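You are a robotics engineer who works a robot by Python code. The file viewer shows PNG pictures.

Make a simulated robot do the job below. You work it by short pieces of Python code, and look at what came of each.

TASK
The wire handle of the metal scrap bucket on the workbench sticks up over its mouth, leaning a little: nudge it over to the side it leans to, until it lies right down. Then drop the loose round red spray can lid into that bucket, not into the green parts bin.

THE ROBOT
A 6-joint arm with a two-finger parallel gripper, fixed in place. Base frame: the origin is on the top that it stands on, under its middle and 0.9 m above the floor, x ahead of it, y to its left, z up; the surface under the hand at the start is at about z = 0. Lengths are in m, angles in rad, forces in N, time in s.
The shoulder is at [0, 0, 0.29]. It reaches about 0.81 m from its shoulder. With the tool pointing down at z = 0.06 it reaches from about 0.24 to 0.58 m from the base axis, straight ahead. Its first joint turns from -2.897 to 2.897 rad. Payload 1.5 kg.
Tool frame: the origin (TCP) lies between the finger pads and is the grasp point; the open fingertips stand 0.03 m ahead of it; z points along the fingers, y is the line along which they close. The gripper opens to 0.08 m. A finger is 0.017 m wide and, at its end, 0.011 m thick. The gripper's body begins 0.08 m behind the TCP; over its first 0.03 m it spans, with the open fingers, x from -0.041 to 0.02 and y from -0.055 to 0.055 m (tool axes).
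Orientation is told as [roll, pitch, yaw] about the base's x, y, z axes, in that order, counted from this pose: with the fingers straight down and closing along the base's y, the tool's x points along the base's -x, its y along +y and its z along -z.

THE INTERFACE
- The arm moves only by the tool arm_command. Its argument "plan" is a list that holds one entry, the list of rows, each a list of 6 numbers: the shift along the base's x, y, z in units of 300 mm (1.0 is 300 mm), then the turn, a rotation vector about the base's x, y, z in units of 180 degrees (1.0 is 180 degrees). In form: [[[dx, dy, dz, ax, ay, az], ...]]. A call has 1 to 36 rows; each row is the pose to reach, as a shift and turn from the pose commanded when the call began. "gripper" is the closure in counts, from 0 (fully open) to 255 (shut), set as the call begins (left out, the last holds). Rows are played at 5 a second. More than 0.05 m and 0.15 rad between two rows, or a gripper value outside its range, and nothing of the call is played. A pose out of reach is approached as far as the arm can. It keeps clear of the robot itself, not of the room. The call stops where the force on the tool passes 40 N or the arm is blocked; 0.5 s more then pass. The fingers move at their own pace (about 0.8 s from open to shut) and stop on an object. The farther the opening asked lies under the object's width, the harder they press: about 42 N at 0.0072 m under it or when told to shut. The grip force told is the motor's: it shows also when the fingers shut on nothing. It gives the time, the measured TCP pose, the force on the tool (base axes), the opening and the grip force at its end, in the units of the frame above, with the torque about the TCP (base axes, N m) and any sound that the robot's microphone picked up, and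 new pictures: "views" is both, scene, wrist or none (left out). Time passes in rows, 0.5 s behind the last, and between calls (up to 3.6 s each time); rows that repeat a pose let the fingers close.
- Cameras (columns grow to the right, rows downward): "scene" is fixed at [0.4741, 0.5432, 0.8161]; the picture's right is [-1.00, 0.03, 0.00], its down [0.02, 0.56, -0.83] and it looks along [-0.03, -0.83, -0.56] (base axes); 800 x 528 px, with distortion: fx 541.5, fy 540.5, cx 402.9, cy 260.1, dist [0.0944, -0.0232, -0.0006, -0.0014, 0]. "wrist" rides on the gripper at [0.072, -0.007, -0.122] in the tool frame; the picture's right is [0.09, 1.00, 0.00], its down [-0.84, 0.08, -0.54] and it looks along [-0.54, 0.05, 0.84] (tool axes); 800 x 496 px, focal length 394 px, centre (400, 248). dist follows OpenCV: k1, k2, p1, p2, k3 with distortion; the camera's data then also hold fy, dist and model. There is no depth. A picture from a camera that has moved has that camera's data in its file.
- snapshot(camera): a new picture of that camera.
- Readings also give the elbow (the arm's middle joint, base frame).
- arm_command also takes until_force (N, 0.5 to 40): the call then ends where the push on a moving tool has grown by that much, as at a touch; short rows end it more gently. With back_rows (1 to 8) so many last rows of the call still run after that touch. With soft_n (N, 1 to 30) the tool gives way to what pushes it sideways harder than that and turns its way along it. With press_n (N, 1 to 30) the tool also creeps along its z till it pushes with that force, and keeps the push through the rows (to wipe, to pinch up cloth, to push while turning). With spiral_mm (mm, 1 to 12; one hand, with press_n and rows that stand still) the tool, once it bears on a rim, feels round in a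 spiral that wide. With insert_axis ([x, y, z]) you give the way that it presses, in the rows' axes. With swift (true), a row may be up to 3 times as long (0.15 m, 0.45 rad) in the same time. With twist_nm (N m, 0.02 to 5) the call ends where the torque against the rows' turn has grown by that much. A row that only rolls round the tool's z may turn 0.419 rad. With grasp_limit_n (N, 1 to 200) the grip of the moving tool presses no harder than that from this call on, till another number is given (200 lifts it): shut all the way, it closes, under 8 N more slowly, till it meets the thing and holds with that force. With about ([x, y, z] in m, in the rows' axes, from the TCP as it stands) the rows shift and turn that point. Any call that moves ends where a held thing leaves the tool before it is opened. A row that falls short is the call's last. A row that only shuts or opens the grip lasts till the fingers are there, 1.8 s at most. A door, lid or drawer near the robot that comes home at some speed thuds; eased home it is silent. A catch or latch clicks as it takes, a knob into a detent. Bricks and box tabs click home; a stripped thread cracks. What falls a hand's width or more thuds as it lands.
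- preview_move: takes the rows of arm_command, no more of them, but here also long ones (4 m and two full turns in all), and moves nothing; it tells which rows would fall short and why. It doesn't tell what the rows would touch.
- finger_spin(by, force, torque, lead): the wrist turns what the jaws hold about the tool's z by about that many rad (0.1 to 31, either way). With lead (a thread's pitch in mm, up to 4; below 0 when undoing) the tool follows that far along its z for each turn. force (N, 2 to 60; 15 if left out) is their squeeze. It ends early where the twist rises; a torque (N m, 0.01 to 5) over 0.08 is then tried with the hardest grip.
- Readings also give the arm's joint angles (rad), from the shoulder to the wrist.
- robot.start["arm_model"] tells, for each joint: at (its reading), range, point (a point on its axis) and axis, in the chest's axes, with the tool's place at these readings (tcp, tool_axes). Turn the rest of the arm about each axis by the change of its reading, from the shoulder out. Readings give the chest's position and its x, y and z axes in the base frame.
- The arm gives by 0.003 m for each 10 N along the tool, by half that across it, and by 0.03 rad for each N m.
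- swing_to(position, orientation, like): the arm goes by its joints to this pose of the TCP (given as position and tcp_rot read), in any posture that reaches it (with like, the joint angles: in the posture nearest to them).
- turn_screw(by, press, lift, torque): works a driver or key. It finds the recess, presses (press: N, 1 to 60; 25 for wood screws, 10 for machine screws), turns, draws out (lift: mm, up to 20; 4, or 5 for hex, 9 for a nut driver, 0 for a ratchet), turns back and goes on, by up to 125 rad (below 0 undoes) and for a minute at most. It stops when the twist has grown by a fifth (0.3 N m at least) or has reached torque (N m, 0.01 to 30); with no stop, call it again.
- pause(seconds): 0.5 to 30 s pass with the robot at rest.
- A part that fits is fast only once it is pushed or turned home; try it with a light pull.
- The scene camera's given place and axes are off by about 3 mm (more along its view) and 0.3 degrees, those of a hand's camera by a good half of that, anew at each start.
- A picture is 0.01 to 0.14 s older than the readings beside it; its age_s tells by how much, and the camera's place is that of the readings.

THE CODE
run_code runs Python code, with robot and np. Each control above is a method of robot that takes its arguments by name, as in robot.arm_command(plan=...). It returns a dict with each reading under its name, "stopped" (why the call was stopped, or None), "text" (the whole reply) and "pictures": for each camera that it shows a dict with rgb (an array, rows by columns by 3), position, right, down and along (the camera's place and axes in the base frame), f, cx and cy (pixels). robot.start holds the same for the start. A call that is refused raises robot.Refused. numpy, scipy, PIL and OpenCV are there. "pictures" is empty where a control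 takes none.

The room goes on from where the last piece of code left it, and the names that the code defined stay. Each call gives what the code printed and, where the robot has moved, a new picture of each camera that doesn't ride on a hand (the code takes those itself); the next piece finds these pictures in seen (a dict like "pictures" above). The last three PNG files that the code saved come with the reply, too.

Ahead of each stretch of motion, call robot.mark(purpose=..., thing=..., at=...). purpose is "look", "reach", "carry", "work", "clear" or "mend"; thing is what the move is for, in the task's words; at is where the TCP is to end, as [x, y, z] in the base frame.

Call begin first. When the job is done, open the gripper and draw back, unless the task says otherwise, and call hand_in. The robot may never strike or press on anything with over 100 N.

Request:
begin()

```text
The code runs in /workdir/runs/start0.
clock: 0.0
position: [0.2895, 0.0316, 0.4938]
tcp_rot: [-0.001, -0.001, -0.001]
contact_force: [-0.3, -0.4, 0.8]
torque: [0.01, -0.01, 0.0]
finger_gap: 0.0799
grip_force: 0.0
joint angles: [-0.112, 0.035, 0.0, 1.161, -1.011, 2.534, -0.899]
elbow: [0.0375, 0.0044, 0.5898]
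chest position: [0.0005, 0.0001, 0.2909]
chest axes: [[1.0, 0.0004, 0.0], [-0.0004, 1.0, 0.0], [0.0, 0.0, 1.0]]
at 0 s; pictures: scene
```

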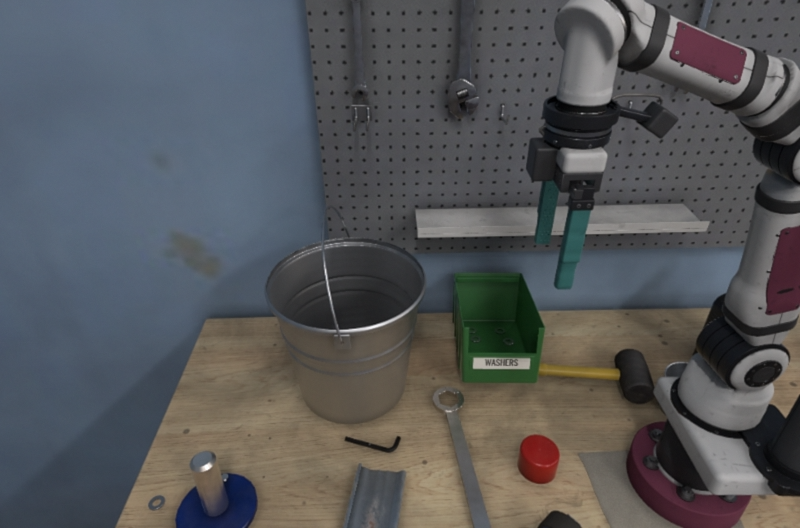

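```python
from PIL import Image
import cv2
print(robot.start.keys())
print(robot.start['arm_model'])
s=robot.snapshot(camera='scene'); w=robot.snapshot(camera='wrist')
S0=s['pictures']['scene']; W0=w['pictures']['wrist']
for p in (S0,W0): print({k:v for k,v in p.items() if k!='rgb'})
Image.fromarray(W0['rgb']).save('w0.png')
def crop(p,box,sc,name):
    im=Image.fromarray(p['rgb'] if isinstance(p,dict) else p).crop(box); im=im.resize((im.width*sc,im.height*sc),Image.BICUBIC); im.save(name)
crop(S0,(250,190,450,430),5,'s0b.png')
```

```text
dict_keys(['stopped', 'text', 'clock', 'position', 'tcp_rot', 'contact_force', 'torque', 'finger_gap', 'grip_force', 'joint angles', 'elbow', 'chest position', 'chest axes', 'pictures', 'arm_model'])
{'at': [-0.11205, 0.03456, 0.0, 1.16117, -1.01055, 2.53422, -0.89902], 'range': [[-2.86234, 2.86234], [-1.46608, 2.05949], [0.0, 0.0], [0.03491, 2.56563], [-2.86234, 2.86234], [-2.86234, 2.86234], [-3.00197, 3.00197]], 'point': [[0.0, 0.0, -0.1], [0.0, 0.0, 0.0], [0.0031, 0.0003, 0.09], [0.0401, 0.0045, 0.2988], [0.112, 0.0126, 0.3595], [0.2881, 0.0324, 0.4293], [0.2882, 0.0325, 0.3593]], 'axis': [[0.0, 0.0, -1.0], [-0.1119, 0.9937, 0.0], [0.0, 0.0, 0.0], [-0.1119, 0.9937, 0.0], [0.9247, 0.1041, 0.3662], [0.678, 0.5394, -0.4994], [0.0007, 0.0006, -1.0]], 'slides': [False, False, False, False, False, False, False], 'tcp': [0.2883, 0.0326, 0.2043], 'tool_axes': [[-1.0, -0.0002, -0.0007], [-0.0002, 1.0, 0.0006], [0.0007, 0.0006, -1.0]]}
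{'position': array([0.4741, 0.5432, 0.8161]), 'right': array([-0.9995,  0.0326,  0.    ]), 'down': array([ 0.0182,  0.5571, -0.8303]), 'along': array([-0.0271, -0.8298, -0.5574]), 'f': 541.5, 'cx': 402.9, 'cy': 260.1, 'fy': 540.5, 'dist': array([ 0.0944, -0.0232, -0.0006, -0.0014,  0.    ]), 'model': 'radial', 'age_s': 0.017}
{'position': array([0.215 , 0.0242, 0.6168]), 'right': array([-9.200e-02,  9.958e-01,  8.000e-04]), 'down': array([0.8361, 0.0768, 0.5432]), 'along': array([ 0.5408,  0.0506, -0.8396]), 'f': 393.6, 'cx': 400.0, 'cy': 248.0, 'age_s': 0.043}
at 0 s; pictures: w0.png, s0b.png
```

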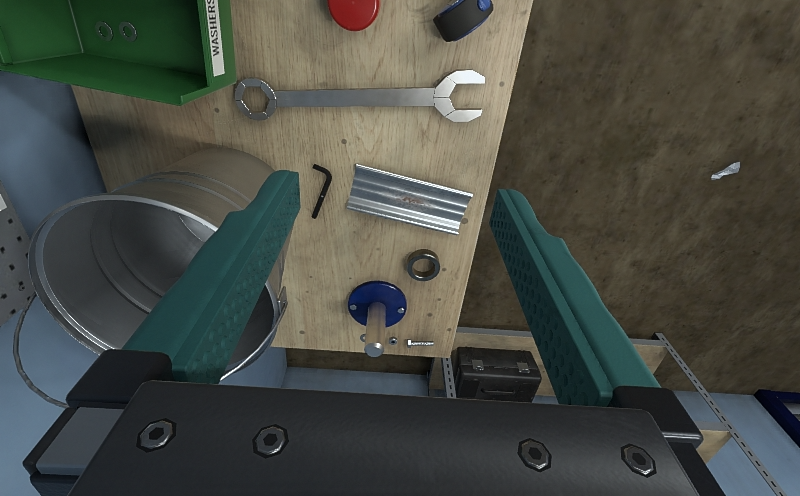

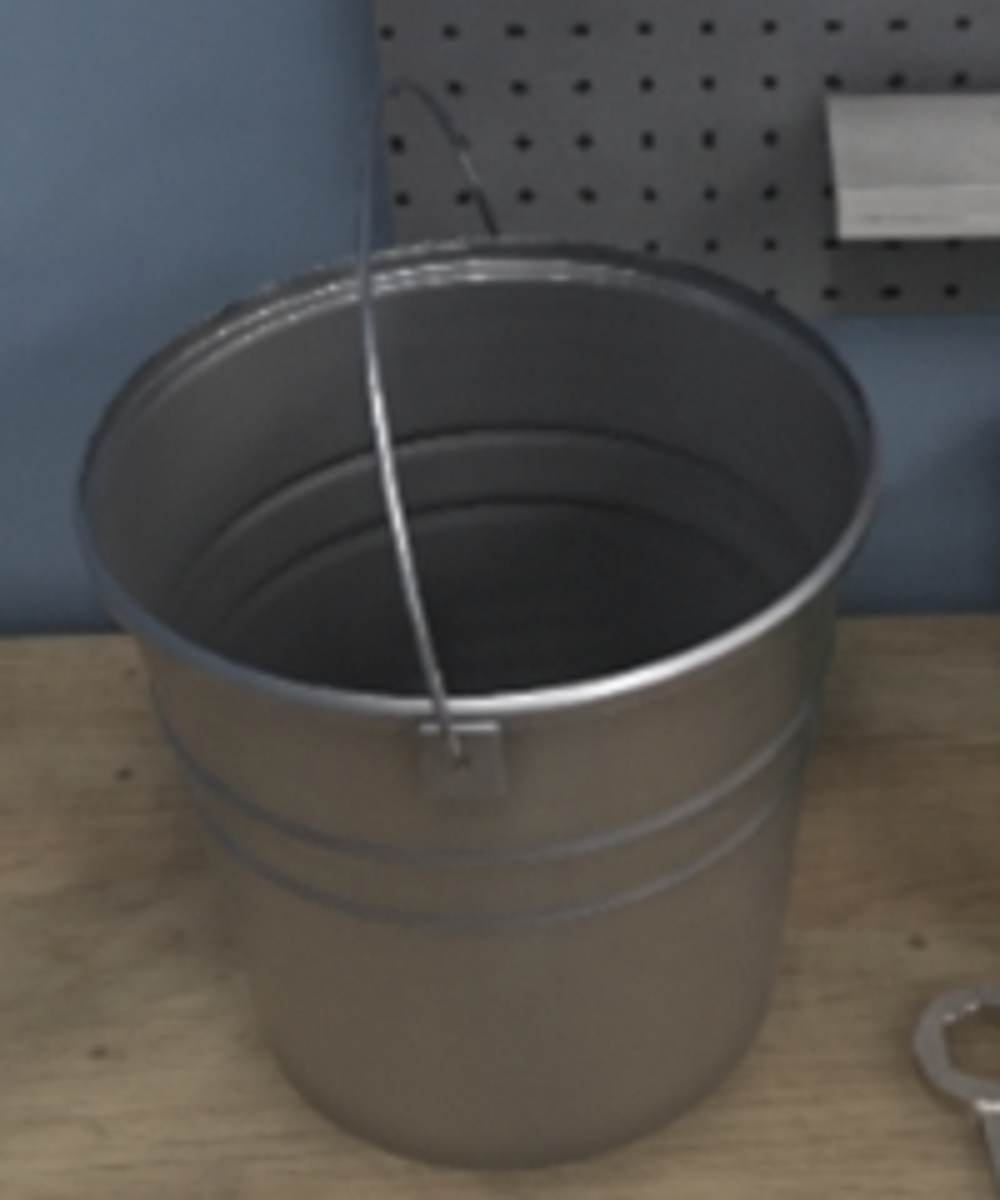

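```python
crop(W0,(0,130,320,430),4,'w0b.png')
crop(S0,(300,195,380,355),8,'s0h.png')
crop(S0,(490,410,610,528),8,'s0l.png')
```

```text
at 0 s; pictures: w0b.png, s0h.png, s0l.png
```

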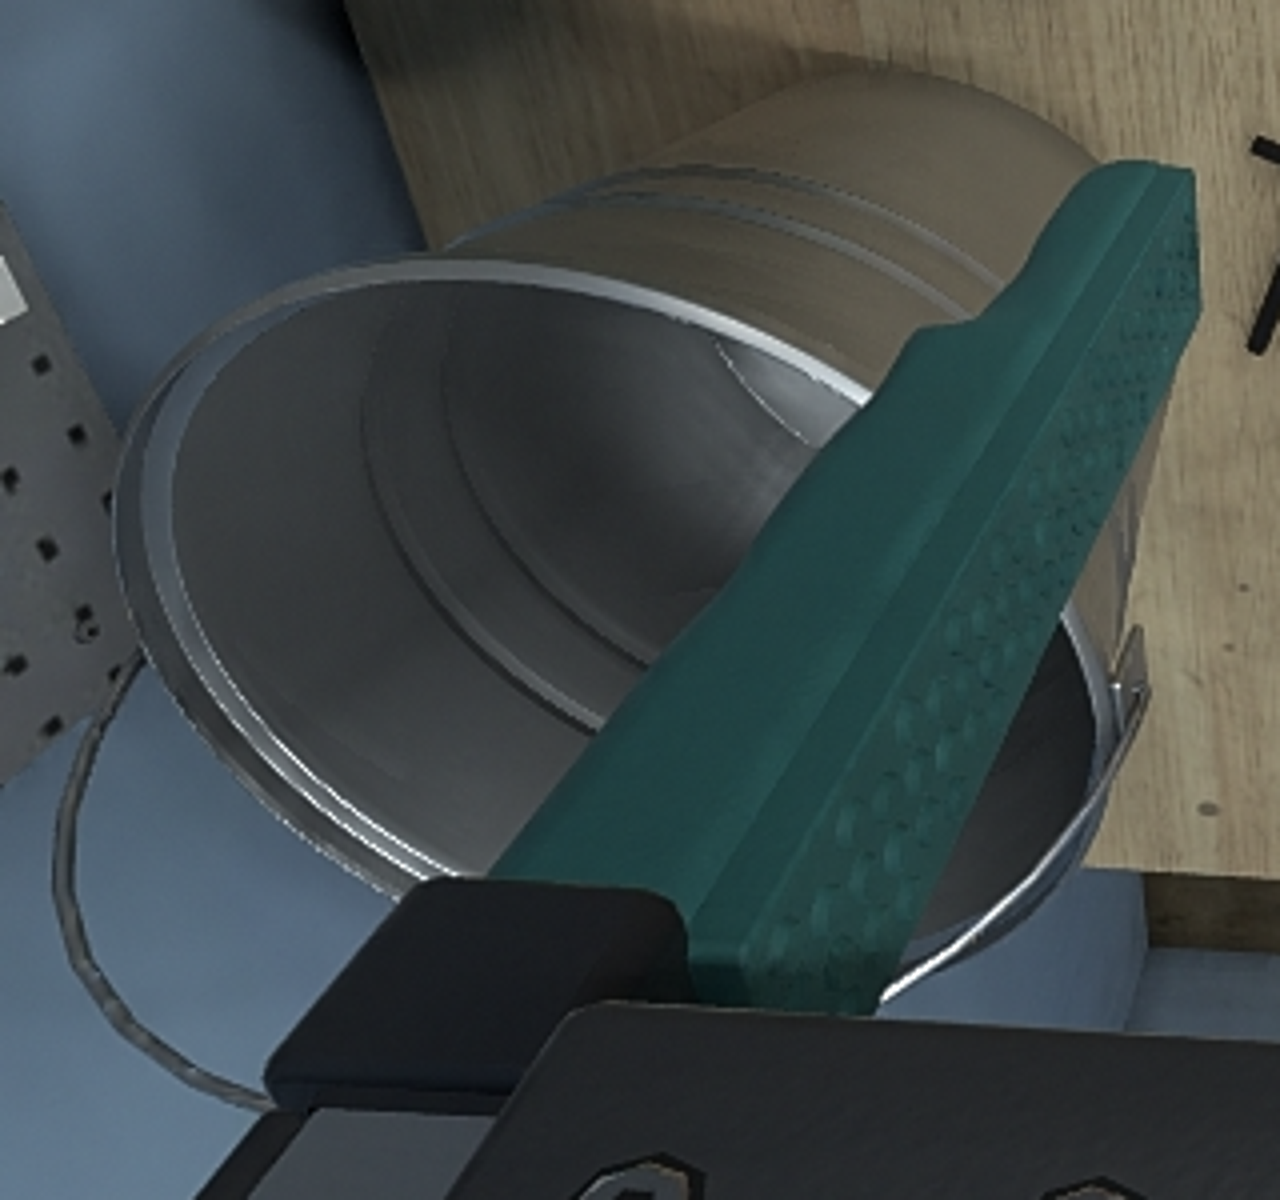

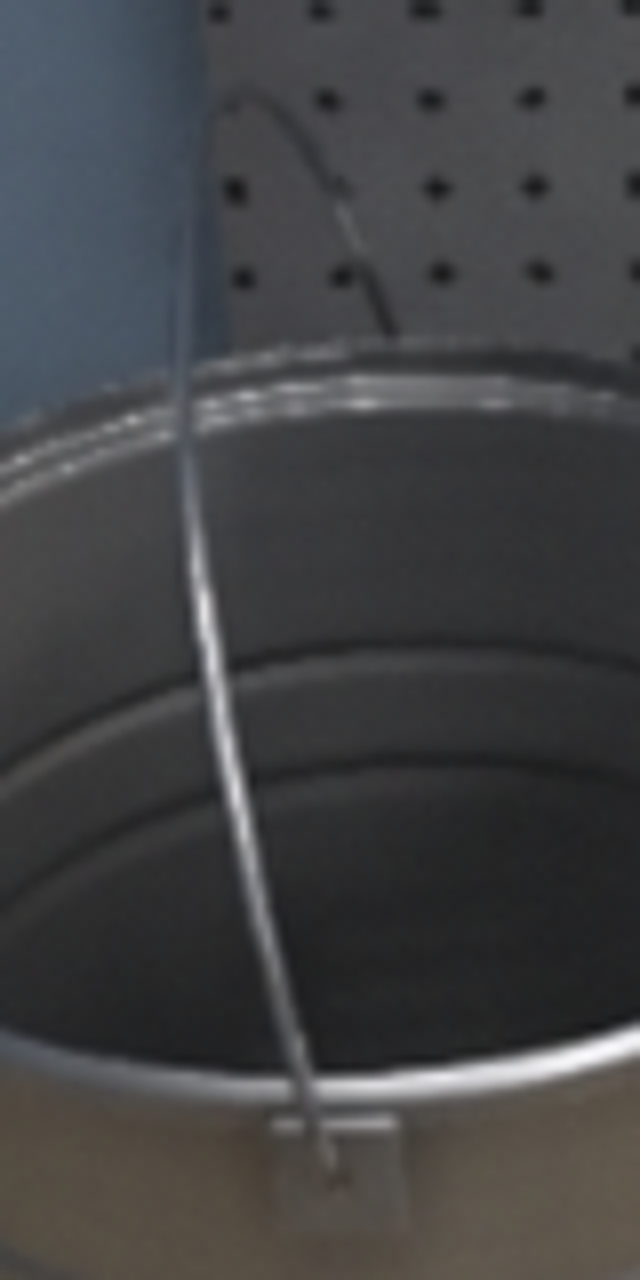

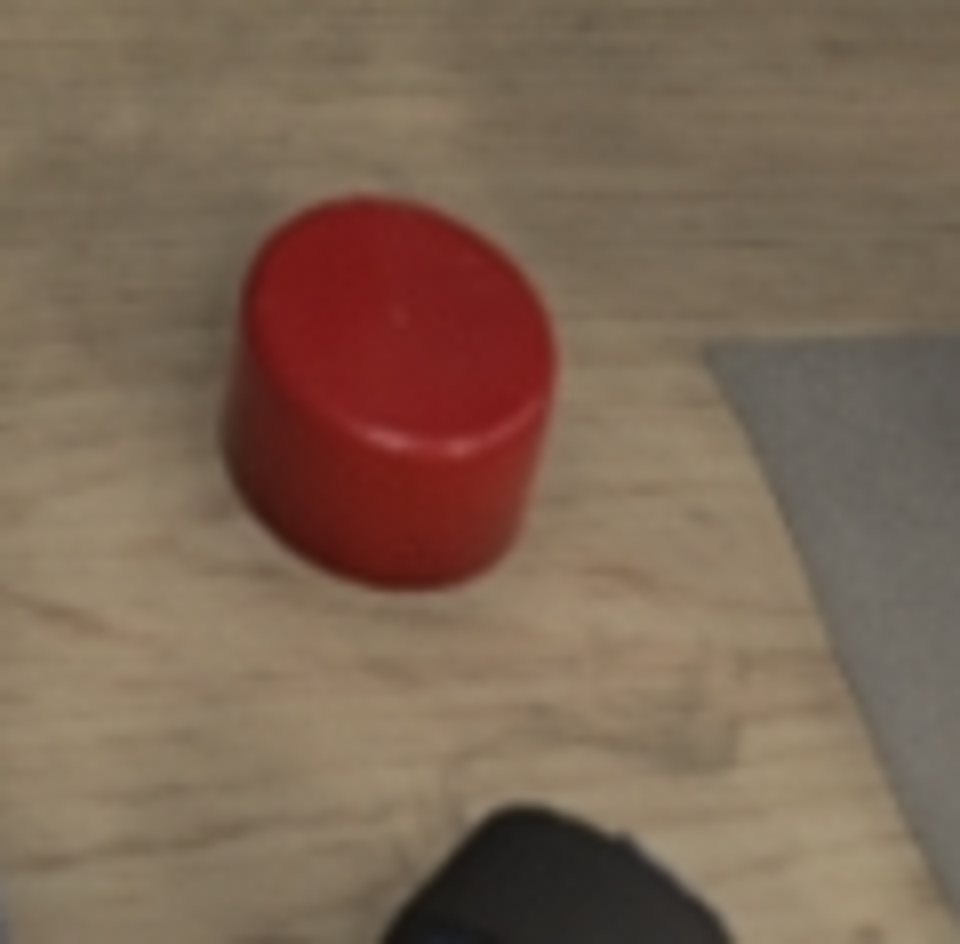

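```python
from scipy.optimize import least_squares
from scipy.spatial.transform import Rotation as Rot
def Kd(p):
    K=np.array([[p['f'],0,p['cx']],[0,p.get('fy',p['f']),p['cy']],[0,0,1.]]); d=np.array(p.get('dist',np.zeros(5)),float); return K,d
def Rm(p): return np.array([p['right'],p['down'],p['along']],float)
def proj(p,X):
    X=np.atleast_2d(X); K,d=Kd(p); C=(X-p['position'])@Rm(p).T
    return cv2.projectPoints(C.reshape(-1,1,3),np.zeros(3),np.zeros(3),K,d)[0].reshape(-1,2)
def ray(p,uv):
    K,d=Kd(p); n=cv2.undistortPoints(np.array(uv,float).reshape(-1,1,2),K,d).reshape(-1,2)
    r=np.c_[n,np.ones(len(n))]@Rm(p); return r/np.linalg.norm(r,axis=1)[:,None]
def onz(p,uv,z):
    r=ray(p,uv); return p['position']+r*((z-p['position'][2])/r[:,2])[:,None]
def tri(obs):
    A=np.zeros((3,3));b=np.zeros(3)
    for p,uv in obs:
        r=ray(p,uv)[0];M=np.eye(3)-np.outer(r,r);A+=M;b+=M@p['position']
    X=np.linalg.solve(A,b); return X,[np.round(proj(p,X)[0]-uv,1) for p,uv in obs]
def un(pts,box,sc): return (np.array(pts,float)+0.5)/sc+np.array(box[:2])-0.5
rimS=un([(83,500),(105,425),(180,350),(280,285),(400,252),(500,245),(620,255),(750,303),(840,375),(872,450),(855,530),(790,603),(700,658),(600,688),(500,703),(400,705),(280,688),(180,645),(110,575)],(250,190),5)
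rimW=un([(860,397),(760,340),(650,298),(540,272),(440,266),(330,282),(240,325),(160,395),(126,500),(138,600),(190,700),(280,805),(400,890),(1070,620),(1102,700),(1100,780),(1000,925)],(0,130),4)
def circ(c,r,n=720):
    t=np.linspace(0,2*np.pi,n); return np.c_[c[0]+r*np.cos(t),c[1]+r*np.sin(t),np.full(n,c[2])]
def dist(p,X,uv):
    q=proj(p,X); a=q[:-1];b=q[1:];ab=b-a
    out=[]
    for u in uv:
        t=np.clip(((u-a)*ab).sum(1)/((ab*ab).sum(1)+1e-12),0,1); out.append(np.linalg.norm(a+ab*t[:,None]-u,axis=1).min())
    return np.array(out)
f=lambda x: np.r_[dist(S0,circ(x[:3],x[3]),rimS),dist(W0,circ(x[:3],x[3]),rimW)]
r=least_squares(f,[0.55,-0.2,0.24,0.12]);print('rim',r.x,np.round(r.fun,1)); rim=r.x
print('pivot',tri([(S0,un([(335,1175)],(300,195),8)[0]),(W0,un([(1143,688)],(0,130),4)[0])]))
print('ring wrench',tri([(S0,(448.5,399.5)),(W0,(256,99))]))
print('hexkey end',tri([(S0,(346,438.5)),(W0,(314,217))]))
print('post top',tri([(S0,(203.5,461)),(W0,(373.5,349.5))]))
hS=un([(330,1165),(298,1080),(265,940),(235,800),(205,620),(188,480),(181,380),(186,250),(203,140),(240,92),(290,125),(340,205),(390,325)],(300,195),8)
hW=un([(1140,700),(1110,770),(1050,860),(970,935),(890,995),(265,1105),(190,1072),(120,1015),(75,940),(63,870),(78,770),(105,710),(135,665)],(0,130),4)
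def handle(x,n=200):
    cx,cy,zp,a,b,psi,th=x
    ax=np.array([-np.sin(psi),np.cos(psi),0]); nn=np.array([np.cos(psi),np.sin(psi),0])
    up=np.cos(th)*np.array([0,0,1])+np.sin(th)*nn
    t=np.linspace(0,np.pi,n)
    return np.array([cx,cy,zp])+a*np.cos(t)[:,None]*ax+b*np.sin(t)[:,None]*up
pv=tri([(S0,un([(335,1175)],(300,195),8)[0]),(W0,un([(1143,688)],(0,130),4)[0])])[0]
f=lambda x: np.r_[dist(S0,handle(x),hS),dist(W0,handle(x),hW),(x[:2]-rim[:2])*1000,(handle(x)[0]-pv)*500]
r=least_squares(f,[rim[0],rim[1],rim[2]-0.02,0.13,0.14,0.1,0.2]);print('handle',r.x,np.round(r.fun,1)); H=r.x
print(handle(H,3))
```

```text
rim [ 0.54883539 -0.23382929  0.25576957  0.13668789] [0.1 0.6 1.6 0.4 0.5 0.  0.2 1.3 0.8 0.3 0.9 0.7 0.8 0.1 0.2 0.  0.5 0.4
 0.5 1.1 0.6 0.3 0.5 0.7 0.5 0.9 0.  0.2 0.3 0.1 1.1 1.1 0.7 0.8 0.2 0.5]
pivot (array([ 0.54863321, -0.08792014,  0.24205139]), [array([0.1, 0.1]), array([-0.1,  0.1])])
ring wrench (array([ 0.36377258, -0.17407752,  0.00976647]), [array([-0.5, -0.4]), array([ 0.4, -0.7])])
hexkey end (array([ 0.55592127, -0.09450852,  0.00642992]), [array([-0.6, -0.6]), array([ 0.5, -0.7])])
post top (array([0.74790948, 0.02758723, 0.12570596]), [array([-0.7, -1.1]), array([ 0.6, -0.9])])
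handle [ 5.49005195e-01 -2.32982337e-01  2.42528781e-01  1.45701966e-01
  1.44303043e-01 -3.27917459e-04  2.02856796e-01] [0.1 0.4 0.2 0.2 0.2 0.  0.  0.6 0.7 0.9 0.5 0.1 0.2 0.4 0.2 0.6 0.3 0.8
 0.3 0.1 0.1 0.  0.2 0.2 0.1 0.2 0.2 0.8 0.2 0.3 0.2]
[[ 0.54905297 -0.08728038  0.24252878]
 [ 0.57807769 -0.23299187  0.38387289]
 [ 0.54895742 -0.3786843   0.24252878]]
at 0 s; pictures: none, as the robot has not moved
```

```python
def redmask(p):
    a=p['rgb'].astype(float); return (a[...,0]>1.9*a[...,1])&(a[...,0]>1.9*a[...,2])&(a[...,0]>45)
def contour(p,near):
    m=redmask(p).astype(np.uint8); m=cv2.morphologyEx(m,cv2.MORPH_CLOSE,np.ones((3,3)))
    cs,_=cv2.findContours(m,cv2.RETR_EXTERNAL,cv2.CHAIN_APPROX_NONE)
    cs=[c.reshape(-1,2).astype(float) for c in cs if len(c)>30]
    c=min(cs,key=lambda c:np.linalg.norm(c.mean(0)-near)); return c[(c[:,1]>1)]
def cyl_sd(p,x,uv,z0=0):
    q=proj(p,np.r_[circ([x[0],x[1],z0],x[2],60),circ([x[0],x[1],x[3]-0.002],x[2],60),circ([x[0],x[1],x[3]],x[2]-0.002,60)])
    h=cv2.convexHull(q.astype(np.float32))
    return np.array([cv2.pointPolygonTest(h,(float(u),float(v)),True)-0.5 for u,v in uv])
cS=contour(S0,(540,458)); cW=contour(W0,(353,12))
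r=least_squares(lambda x:np.r_[cyl_sd(S0,x,cS),cyl_sd(W0,x,cW)],[0.23,-0.03,0.033,0.05],diff_step=1e-2); lid=r.x
print('lid',lid,np.abs(r.fun).mean())
r=least_squares(lambda x:cyl_sd(S0,x,cS),[0.23,-0.03,0.033,0.05],diff_step=1e-2);print(r.x)
print('table back',onz(S0,[(207,319),(430,313),(700,308)],0))
print('black thing',onz(W0,[(463,18)],0.02),onz(S0,[(556,512)],0.04))
print('bin',onz(S0,[(463,381),(537,382)],0), tri([(S0,(463.5,381)),(W0,(236,80))]))
AM=robot.start['arm_model']; chest=np.array([0.0005,0.0001,0.2909])
def fk(q,allp=False):
    R=np.eye(3);t=np.zeros(3);pts=[]
    for i in range(7):
        a=np.array(AM['axis'][i]);p=np.array(AM['point'][i]);pts.append(R@p+t+chest)
        if np.linalg.norm(a)<.5: continue
        Ri=Rot.from_rotvec(a/np.linalg.norm(a)*(q[i]-AM['at'][i])).as_matrix()
        t=t+R@(p-Ri@p);R=R@Ri
    P=R@np.array(AM['tcp'])+t+chest; T=R@np.array(AM['tool_axes']).T
    return (P,T,np.array(pts)) if allp else (P,T)
def ik(P,T,q0):
    def f(q):
        p,t=fk(q);return np.r_[p-P,0.3*Rot.from_matrix(t@T.T).as_rotvec(),1e-4*(q-q0)]
    r=least_squares(f,np.array(q0,float));return r.x,np.linalg.norm(r.fun[:6])
T0=np.diag([-1.,1,-1])
def Tof(phi,az,roll=0): return Rot.from_euler('z',az).as_matrix()@Rot.from_euler('y',-phi).as_matrix()@Rot.from_euler('z',roll).as_matrix()@T0
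def apex(th,rad=0.1445): return np.array([H[0]+rad*np.sin(th),H[1],H[2]+rad*np.cos(th)])
d=np.radians
for az in (0,-15):
  q=np.array(AM['at']);print('az',az)
  for th,phi in [(0,20),(0,40),(0,60),(11,60),(25,58),(40,54),(55,50),(70,48),(80,47),(90,47)]:
    T=Tof(d(phi),d(az));P=apex(d(th))-0.032*T[:,2];q,e=ik(P,T,q);print(th,phi,P.round(3),q.round(2),round(e,4))
```

```text
lid [ 0.2280321  -0.03288528  0.0314026   0.04442204] 0.5620821581703795
[ 0.22735528 -0.03194077  0.03042233  0.04607139]
table back [[ 8.92322138e-01 -4.42930023e-01  0.00000000e+00]
 [ 3.77851700e-01 -4.45539529e-01 -1.11022302e-16]
 [-2.53774521e-01 -4.47478672e-01  0.00000000e+00]]
black thing [[0.2343448 0.1093749 0.02     ]] [[0.22915898 0.07281187 0.04      ]]
bin [[ 0.32730989 -0.22892239  0.        ]
 [ 0.17923615 -0.22264405  0.        ]] (array([ 0.33404329, -0.18849345,  0.04271223]), [array([0., 0.]), array([-0., -0.])])
az 0
0 20 [ 0.538 -0.233  0.417] [ 0.47  0.89 -0.    0.21 -0.54  2.07 -1.12] 0.0272
0 40 [ 0.528 -0.233  0.412] [ 0.55  0.5  -0.    1.02  0.06  1.22 -0.98] 0.0
0 60 [ 0.521 -0.233  0.403] [ 0.62  0.32 -0.    1.53  0.88  0.71 -1.5 ] 0.0
11 60 [ 0.549 -0.233  0.4  ] [ 0.58  0.4  -0.    1.43  0.83  0.69 -1.42] 0.0
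25 58 [ 0.583 -0.233  0.39 ] [ 0.54  0.52 -0.    1.25  0.68  0.71 -1.25] 0.0
40 54 [ 0.616 -0.233  0.372] [ 0.49  0.67 -0.    1.01  0.45  0.79 -1.05] 0.0
55 50 [ 0.643 -0.233  0.346] [ 0.46  0.84 -0.    0.76  0.26  0.92 -0.92] 0.0
70 48 [ 0.661 -0.233  0.313] [ 0.44  0.98 -0.    0.59  0.18  0.97 -0.87] 0.0
80 47 [ 0.668 -0.233  0.289] [ 0.43  1.04 -0.    0.55  0.17  0.97 -0.86] 0.0
90 47 [ 0.67  -0.233  0.264] [ 0.43  1.05 -0.    0.62  0.23  0.88 -0.88] 0.0
az -15
0 20 [ 0.538 -0.23   0.417] [ 0.43  0.88 -0.    0.21 -0.63  2.05 -0.83] 0.0224
0 40 [ 0.529 -0.228  0.412] [ 0.46  0.43 -0.    1.12 -0.12  1.05 -0.53] 0.0
0 60 [ 0.522 -0.226  0.403] [ 0.48  0.24 -0.    1.65  0.65  0.33 -0.91] 0.0
11 60 [ 0.55  -0.226  0.4  ] [ 0.45  0.33 -0.    1.54  0.53  0.33 -0.78] 0.0
25 58 [ 0.584 -0.226  0.39 ] [ 0.42  0.45 -0.    1.36  0.3   0.4  -0.56] 0.0
40 54 [ 0.617 -0.226  0.372] [ 0.39  0.6  -0.    1.14  0.08  0.55 -0.41] 0.0
55 50 [ 0.644 -0.227  0.346] [ 0.37  0.76 -0.    0.9  -0.04  0.71 -0.36] 0.0
70 48 [ 0.662 -0.227  0.313] [ 0.35  0.88 -0.    0.77 -0.09  0.76 -0.35] 0.0
80 47 [ 0.669 -0.227  0.289] [ 0.35  0.94 -0.    0.74 -0.09  0.75 -0.34] 0.0
90 47 [ 0.671 -0.227  0.264] [ 0.35  0.96 -0.    0.79 -0.06  0.67 -0.32] 0.0
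at 0 s; pictures: none, as the robot has not moved
```

```python
from scipy.interpolate import CubicSpline, PchipInterpolator
cur={'P':np.array(robot.start['position'],float),'T':Rot.from_euler('xyz',robot.start['tcp_rot']).as_matrix()@T0}
def sync(o):
    cur['P']=np.array(o['position'],float);cur['T']=Rot.from_euler('xyz',o['tcp_rot']).as_matrix()@T0
def timed(fn,step=0.04,astep=0.12,ramp=2.5):
    u=np.linspace(0,1,400);ps=[fn(x) for x in u]
    ds=[max(np.linalg.norm(b[0]-a[0])/step,Rot.from_matrix(b[1]@a[1].T).magnitude()/astep) for a,b in zip(ps[:-1],ps[1:])]
    s=np.r_[0,np.cumsum(ds)];n=2
    while True:
        k=np.arange(n)+0.5;v=np.minimum(1,np.minimum(k,n-k)/ramp)
        if v.sum()>=s[-1]:break
        n+=1
    return [fn(x) for x in np.interp(np.cumsum(v)/v.sum()*s[-1],s,u)]
def bez(pts,u):
    p=np.array(pts,float)
    while len(p)>1:p=p[:-1]*(1-u)+p[1:]*u
    return p[0]
def slerp(A,B,u): return Rot.from_rotvec(Rot.from_matrix(B@A.T).as_rotvec()*u).as_matrix()@A
def rows(poses): return [[float(v) for v in np.r_[(P-cur['P'])/0.3,Rot.from_matrix(T@cur['T'].T).as_rotvec()/np.pi]] for P,T in poses]
def play(poses,**kw):
    o=robot.arm_command(plan=[rows(poses)],**kw)
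    if o['stopped']: sync(o)
    else: cur['P'],cur['T']=poses[-1]
    print(o['text']);return o
Tp=Tof(d(58),0); Pp=apex(d(-1),0.145)-0.03*Tp[:,2]
P0,Ta=cur['P'],cur['T']
poses=timed(lambda u:(bez([P0,[0.42,-0.18,0.46],Pp],u),slerp(Ta,Tp,u)))
q=np.array(AM['at'])
for P,T in poses:
    q,e=ik(P,T,q);print(P.round(3),q.round(2),round(e,4),fk(q,True)[2][5].round(3))
pv_=robot.preview_move(plan=[rows(poses)]);print(pv_['text'])
```

```text
[0.293 0.025 0.493] [-0.09  0.03  0.    1.17 -0.97  2.48 -0.88] 0.0 [0.29  0.026 0.718]
[0.305 0.007 0.49 ] [-0.03  0.03 -0.    1.19 -0.89  2.37 -0.86] 0.0 [0.291 0.007 0.714]
[ 0.324 -0.023  0.484] [ 0.08  0.03 -0.    1.22 -0.76  2.19 -0.84] 0.0 [ 0.293 -0.023  0.707]
[ 0.345 -0.053  0.478] [ 0.18  0.03 -0.    1.25 -0.63  2.01 -0.84] 0.0 [ 0.295 -0.052  0.698]
[ 0.365 -0.082  0.471] [ 0.27  0.05 -0.    1.28 -0.5   1.84 -0.84] 0.0 [ 0.298 -0.081  0.686]
[ 0.387 -0.11   0.464] [ 0.35  0.07 -0.    1.31 -0.37  1.67 -0.85] 0.0 [ 0.3   -0.11   0.671]
[ 0.41  -0.137  0.455] [ 0.43  0.1  -0.    1.34 -0.23  1.49 -0.88] 0.0 [ 0.303 -0.137  0.654]
[ 0.433 -0.163  0.446] [ 0.49  0.13  0.    1.38 -0.07  1.31 -0.92] 0.0 [ 0.307 -0.163  0.632]
[ 0.457 -0.187  0.436] [ 0.54  0.18  0.    1.41  0.11  1.13 -0.98] 0.0 [ 0.311 -0.186  0.607]
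[ 0.481 -0.206  0.425] [ 0.58  0.22  0.    1.45  0.31  0.97 -1.09] 0.0 [ 0.317 -0.206  0.579]
[ 0.503 -0.223  0.413] [ 0.6   0.28  0.    1.48  0.55  0.83 -1.24] 0.0 [ 0.324 -0.223  0.548]
[ 0.517 -0.231  0.406] [ 0.61  0.32  0.    1.49  0.72  0.76 -1.37] 0.0 [ 0.328 -0.231  0.529]
[ 0.521 -0.233  0.403] [ 0.62  0.33  0.    1.5   0.78  0.74 -1.41] 0.0 [ 0.33  -0.233  0.523]
every row is in reach
at 0 s; pictures: scene
```

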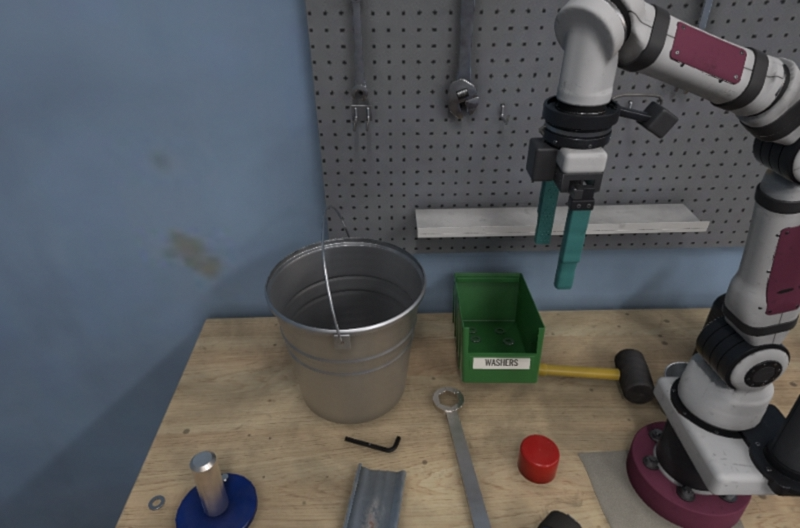

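```python
robot.mark(purpose='reach',thing='wire handle of the metal scrap bucket',at=[float(v) for v in Pp])
o=play(poses,gripper=255,views='both')
S1=o['pictures']['scene'];W1=o['pictures']['wrist']
def over(p,curves,name,sc=2,box=None):
    im=cv2.resize(np.ascontiguousarray(p['rgb']),None,fx=sc,fy=sc,interpolation=cv2.INTER_CUBIC)
    for X,c in curves:
        X=np.atleast_2d(X);X=X[(X-p['position'])@p['along']>0.02]
        if len(X)==0: continue
        for u,v in (proj(p,X)+.5)*sc-.5: cv2.circle(im,(int(round(u)),int(round(v))),2,c,-1)
    if box: im=im[box[1]*sc:box[3]*sc,box[0]*sc:box[2]*sc]
    Image.fromarray(im).save(name)
over(W1,[(handle(H,40),(255,0,0)),(circ(rim[:3],rim[3],60),(255,255,0))],'w1.png')
over(S1,[(handle(H,20),(255,0,0)),(cur['P']+0.03*cur['T'][:,2],(255,255,0))],'s1.png',5,(250,140,470,360))
```

```text
clock: 3.0
position: [0.5194, -0.2322, 0.4021]
tcp_rot: [0.006, -1.008, -0.002]
contact_force: [-0.7, -0.6, 0.1]
torque: [-0.02, 0.02, 0.01]
finger_gap: 0.0
grip_force: 32.1
joint angles: [0.616, 0.33, 0.0, 1.496, 0.768, 0.75, -1.408]
elbow: [0.1061, -0.0751, 0.5653]
joints allow a turn about the tool's z of: [4.363, -1.571]
chest position: [0.0005, 0.0001, 0.2909]
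chest axes: [[1.0, 0.0, 0.0], [0.0, 1.0, 0.0], [0.0, 0.0, 1.0]]
at 3 s; pictures: scene, w1.png, s1.png
```

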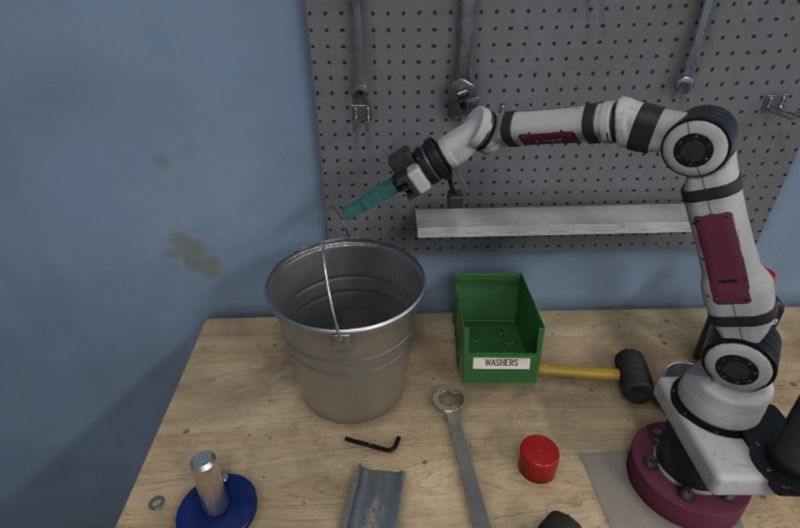

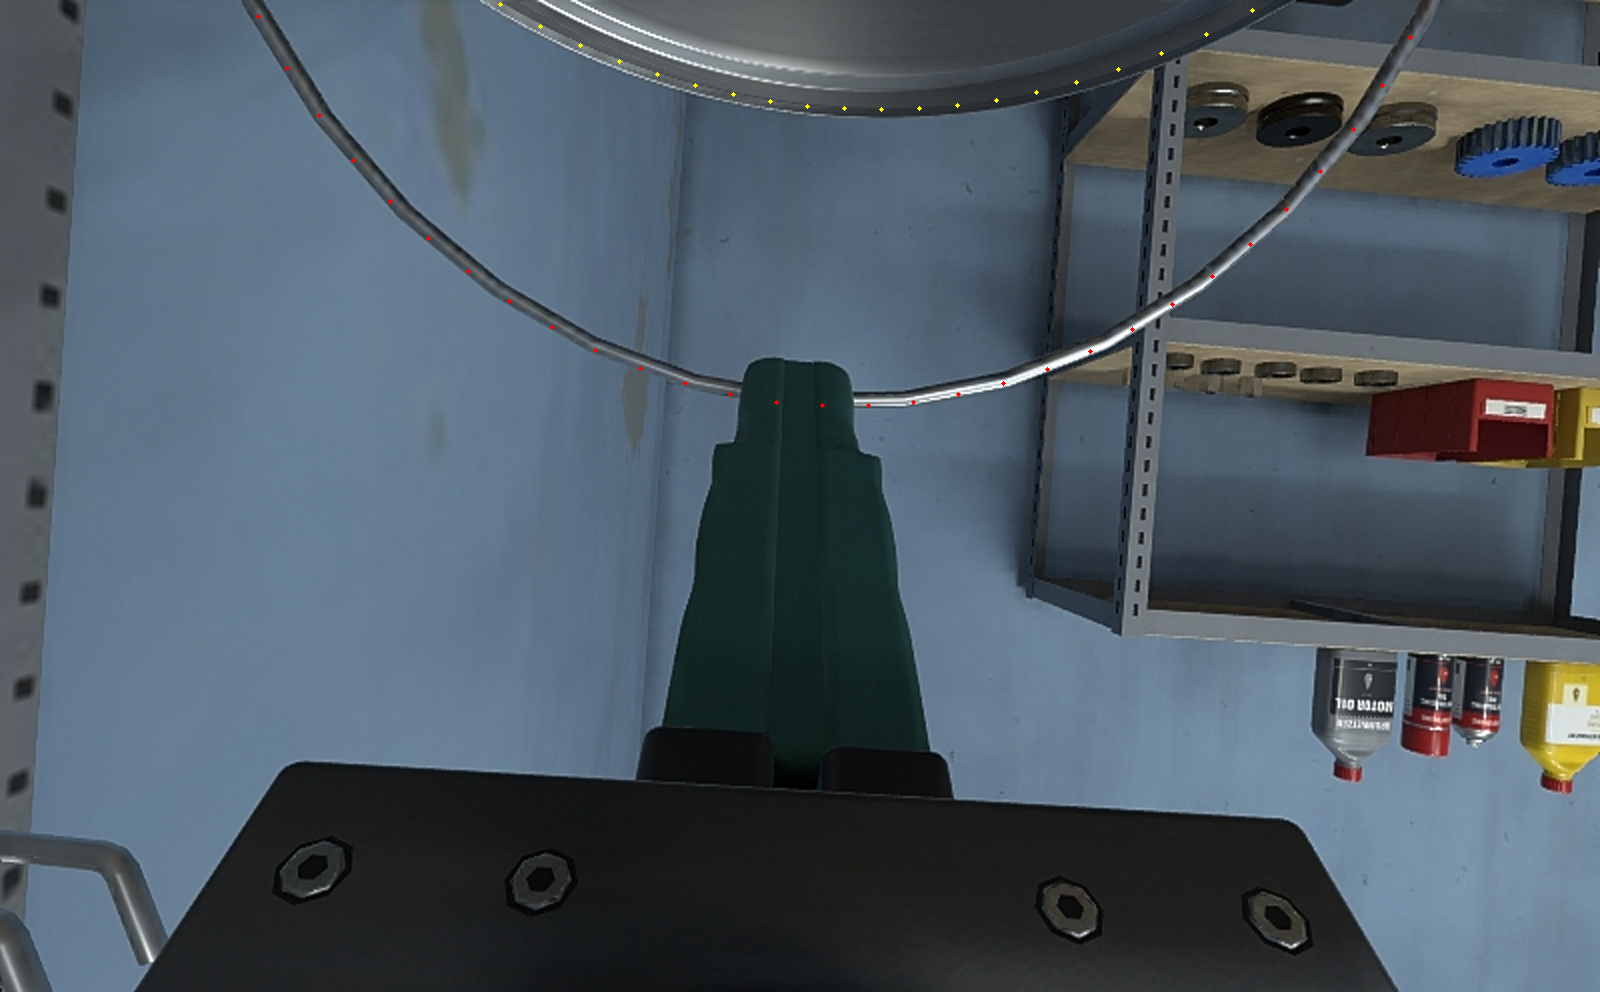

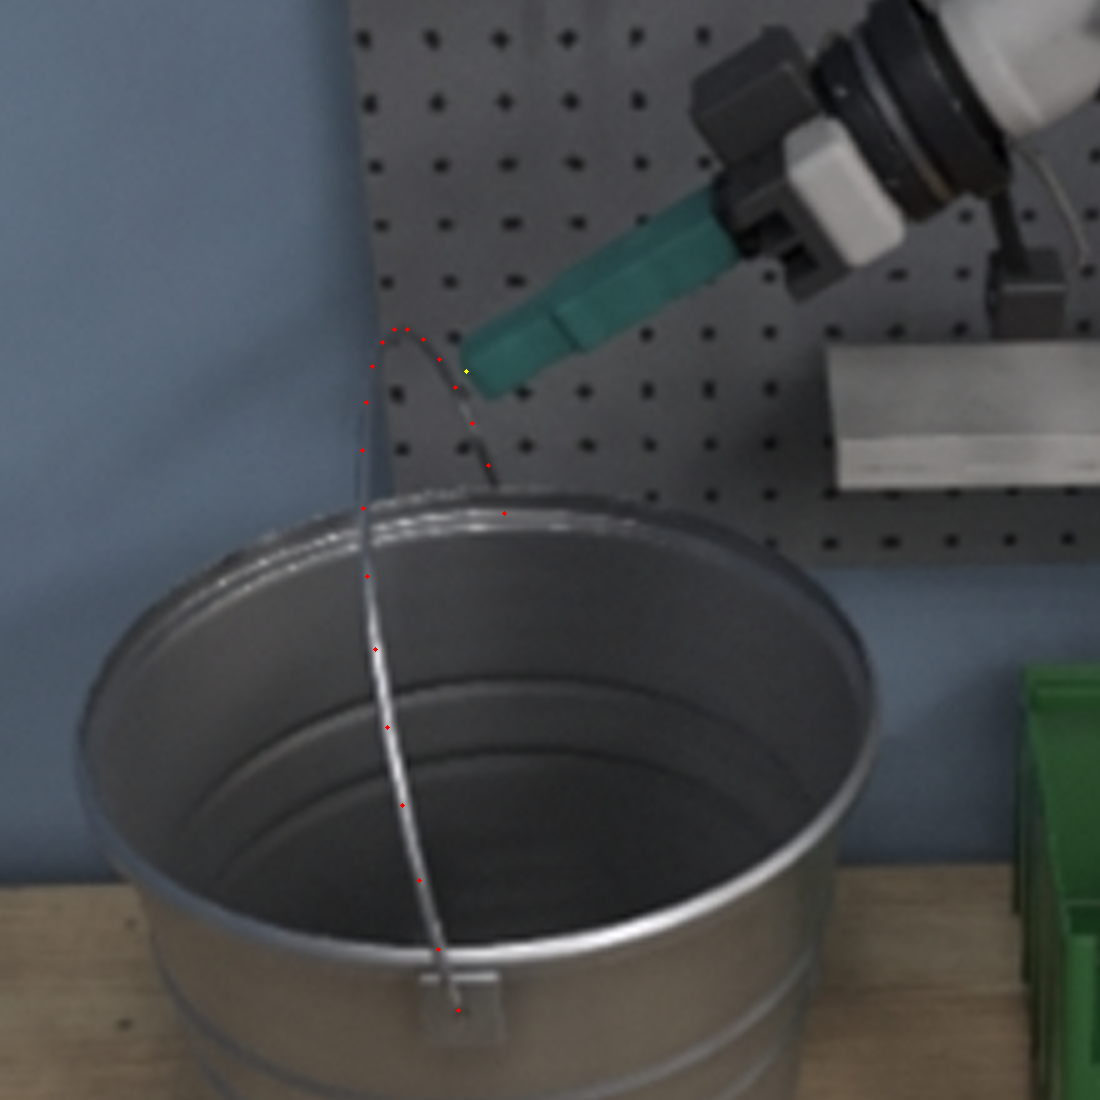

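```python
def arcpose(th):
    phi=np.interp(th,[-1,20,50,80],[58,58,51,46]);T=Tof(d(phi),0)
    return apex(d(th),0.1445)-0.030*T[:,2],T
poses=timed(lambda u:arcpose(-1+51*u),step=0.012,ramp=1.5)
robot.mark(purpose='work',thing='wire handle of the metal scrap bucket',at=[float(v) for v in poses[-1][0]])
o=play(poses,views='both')
S2=o['pictures']['scene'];W2=o['pictures']['wrist']
Image.fromarray(W2['rgb']).save('w2.png')
crop(S2,(230,180,450,430),5,'s2.png')
```

```text
clock: 6.2
position: [0.6351, -0.2311, 0.3545]
tcp_rot: [0.001, -0.889, 0.004]
contact_force: [-0.6, 0.5, 0.7]
torque: [0.02, 0.03, 0.0]
finger_gap: 0.0
grip_force: 31.9
joint angles: [0.468, 0.794, 0.0, 0.82, 0.298, 0.894, -0.948]
elbow: [0.2087, -0.1054, 0.4767]
joints allow a turn about the tool's z of: [3.84, -1.92]
chest position: [0.0005, 0.0001, 0.2909]
chest axes: [[1.0, 0.0, 0.0], [0.0, 1.0, 0.0], [0.0, 0.0, 1.0]]
at 6 s; pictures: scene, w2.png, s2.png
```

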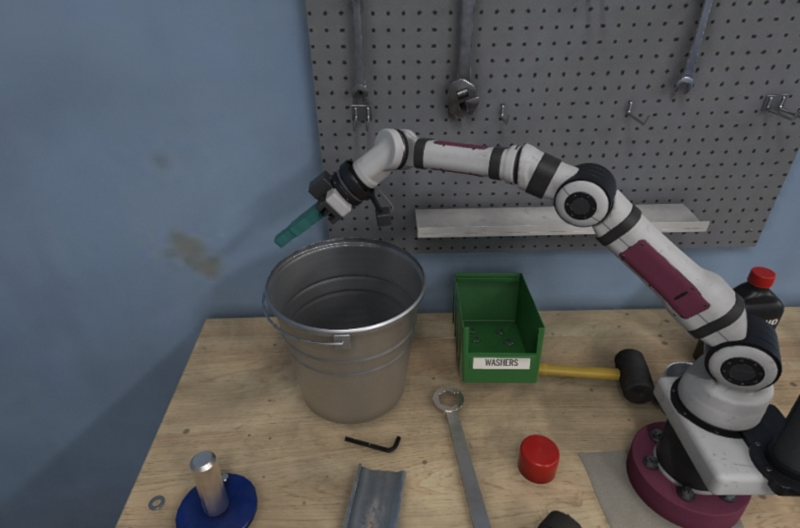

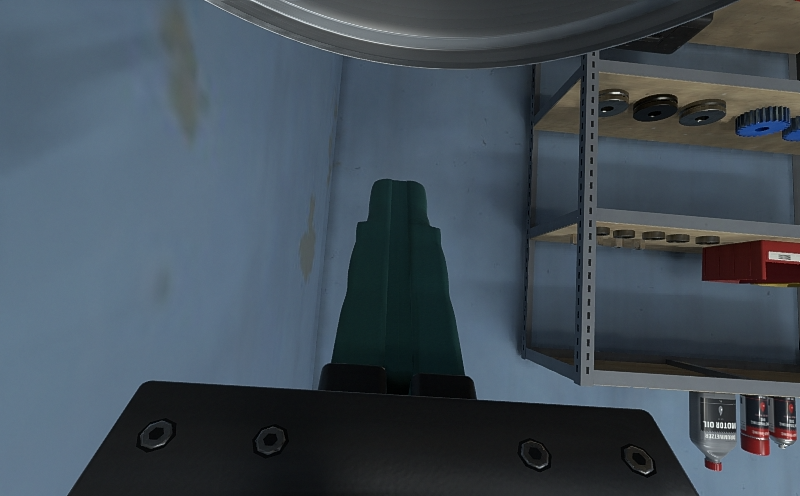

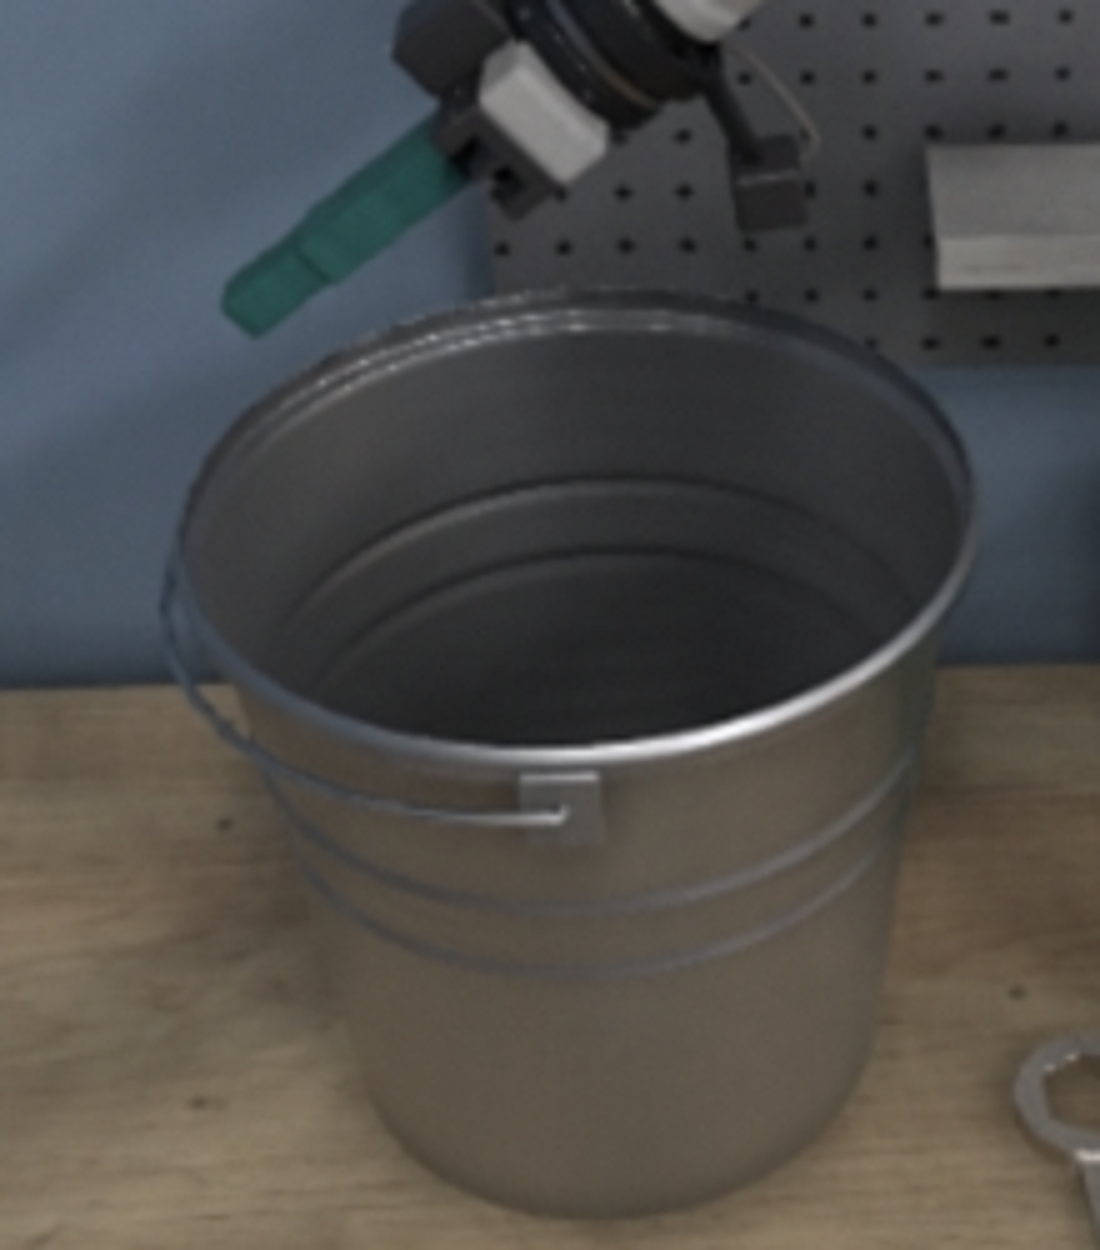

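```python
h2=un([(555,818),(480,819),(400,808),(320,785),(250,748),(195,695),(167,625),(175,560)],(230,180),5)
r=least_squares(lambda x:dist(S2,handle(np.r_[H[:6],x[0]]),h2),[1.7]);print('handle angle',np.degrees(r.x),r.fun.round(1))
q=np.array(o['joint angles'])
az=np.arctan2(lid[1],lid[0])
Tg=Tof(d(-10),az); G=np.array([lid[0],lid[1],0.026])-0.014*Tg[:,2]; Pre=G-0.075*Tg[:,2]
P0,Ta=cur['P'],cur['T']
sm=lambda u:(lambda x:x*x*(3-2*x))(np.clip(u,0,1))
fn=lambda u:(bez([P0,[0.50,-0.10,0.40],Pre-0.27*Tg[:,2]+[0,0.02,0],Pre],u),slerp(Ta,Tg,min(1,u/0.9)))
poses=timed(fn,step=0.045)
rc=circ(rim[:3],rim[3])
for P,T in poses+[(G,Tg)]:
    q,e=ik(P,T,q);tips=[P+T@np.array(v) for v in ([0,.05,.03],[0,-.05,.03],[.08,0,-.11])]
    print(P.round(3),q.round(2),round(e,4),[round(np.linalg.norm(rc-t,axis=1).min(),3) for t in tips])
print(robot.preview_move(plan=[rows(poses+[(G,Tg)])])['text'])
```

```text
handle angle [94.96278531] [1.6 1.3 0.6 0.2 0.  0.2 0.8 0.8]
[ 0.63  -0.227  0.356] [ 0.46  0.77  0.    0.86  0.28  0.89 -0.93] 0.0 [np.float64(0.083), np.float64(0.085), np.float64(0.137)]
[ 0.612 -0.21   0.362] [ 0.44  0.68 -0.    0.97  0.21  0.91 -0.87] 0.0 [np.float64(0.089), np.float64(0.098), np.float64(0.136)]
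[ 0.579 -0.183  0.369] [ 0.4   0.55  0.    1.11  0.1   0.96 -0.79] 0.0 [np.float64(0.094), np.float64(0.126), np.float64(0.143)]
[ 0.544 -0.157  0.373] [ 0.36  0.44  0.    1.23 -0.    1.03 -0.71] 0.0 [np.float64(0.094), np.float64(0.142), np.float64(0.158)]
[ 0.508 -0.134  0.373] [ 0.33  0.34  0.    1.33 -0.1   1.11 -0.65] 0.0 [np.float64(0.094), np.float64(0.121), np.float64(0.179)]
[ 0.47  -0.112  0.369] [ 0.29  0.25  0.    1.44 -0.18  1.19 -0.6 ] 0.0 [np.float64(0.099), np.float64(0.094), np.float64(0.203)]
[ 0.433 -0.092  0.361] [ 0.25  0.17  0.    1.54 -0.25  1.26 -0.56] 0.0 [np.float64(0.112), np.float64(0.076), np.float64(0.225)]
[ 0.396 -0.075  0.346] [ 0.22  0.11  0.    1.65 -0.31  1.32 -0.52] 0.0 [np.float64(0.131), np.float64(0.077), np.float64(0.245)]
[ 0.361 -0.06   0.325] [ 0.19  0.06  0.    1.77 -0.34  1.35 -0.48] 0.0 [np.float64(0.154), np.float64(0.096), np.float64(0.26)]
[ 0.329 -0.049  0.298] [ 0.16  0.04  0.    1.88 -0.36  1.35 -0.44] 0.0 [np.float64(0.18), np.float64(0.124), np.float64(0.27)]
[ 0.302 -0.041  0.266] [ 0.14  0.04  0.    1.99 -0.36  1.31 -0.39] 0.0 [np.float64(0.206), np.float64(0.156), np.float64(0.274)]
[ 0.28  -0.036  0.229] [ 0.13  0.08  0.    2.09 -0.34  1.24 -0.35] 0.0 [np.float64(0.233), np.float64(0.188), np.float64(0.274)]
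[ 0.263 -0.034  0.189] [ 0.13  0.17  0.    2.17 -0.31  1.15 -0.3 ] 0.0 [np.float64(0.26), np.float64(0.22), np.float64(0.273)]
[ 0.25  -0.034  0.148] [ 0.14  0.24  0.    2.26 -0.25  0.95 -0.25] 0.0 [np.float64(0.287), np.float64(0.25), np.float64(0.277)]
[ 0.245 -0.035  0.122] [ 0.14  0.3   0.    2.31 -0.22  0.83 -0.22] 0.0 [np.float64(0.303), np.float64(0.269), np.float64(0.282)]
[ 0.243 -0.035  0.114] [ 0.14  0.32  0.    2.32 -0.21  0.79 -0.21] 0.0 [np.float64(0.308), np.float64(0.275), np.float64(0.283)]
[ 0.23  -0.033  0.04 ] [ 0.14  0.56  0.    2.38 -0.11  0.44 -0.11] 0.0 [np.float64(0.363), np.float64(0.335), np.float64(0.309)]
every row is in reach
at 6 s; pictures: scene
```

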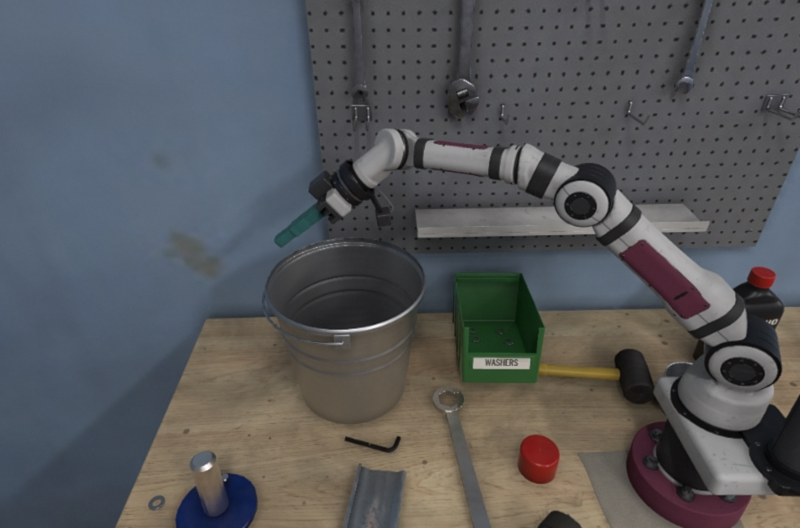

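```python
robot.mark(purpose='reach',thing='red spray can lid',at=[float(v) for v in G])
o=play(poses,gripper=0,views='both')
S3=o['pictures']['scene'];W3=o['pictures']['wrist']
over(W3,[(circ([lid[0],lid[1],lid[3]],lid[2],40),(0,255,255)),(circ([lid[0],lid[1],0],lid[2],40),(255,255,0))],'w3.png')
c3=contour(W3,proj(W3,[lid[0],lid[1],0.03])[0])
r=least_squares(lambda x:np.r_[cyl_sd(S0,x,cS),cyl_sd(W0,x,cW),cyl_sd(W3,x,c3)],lid,diff_step=1e-2,loss='soft_l1');print(r.x,np.abs(r.fun).mean());lid2=r.x
```

```text
clock: 9.7
position: [0.2414, -0.0337, 0.114]
tcp_rot: [0.007, 0.173, -0.14]
contact_force: [0.6, 0.7, -0.1]
torque: [-0.03, -0.01, 0.0]
finger_gap: 0.0797
grip_force: 0.1
joint angles: [0.147, 0.307, 0.0, 2.332, -0.195, 0.785, -0.216]
elbow: [0.1183, -0.0162, 0.5658]
joints allow a turn about the tool's z of: [3.142, -2.793]
chest position: [0.0005, 0.0001, 0.2909]
chest axes: [[1.0, 0.0, 0.0], [0.0, 1.0, 0.0], [0.0, 0.0, 1.0]]
[ 0.22840052 -0.03325144  0.0317174   0.04380269] 0.5615611730248009
at 10 s; pictures: scene, w3.png
```

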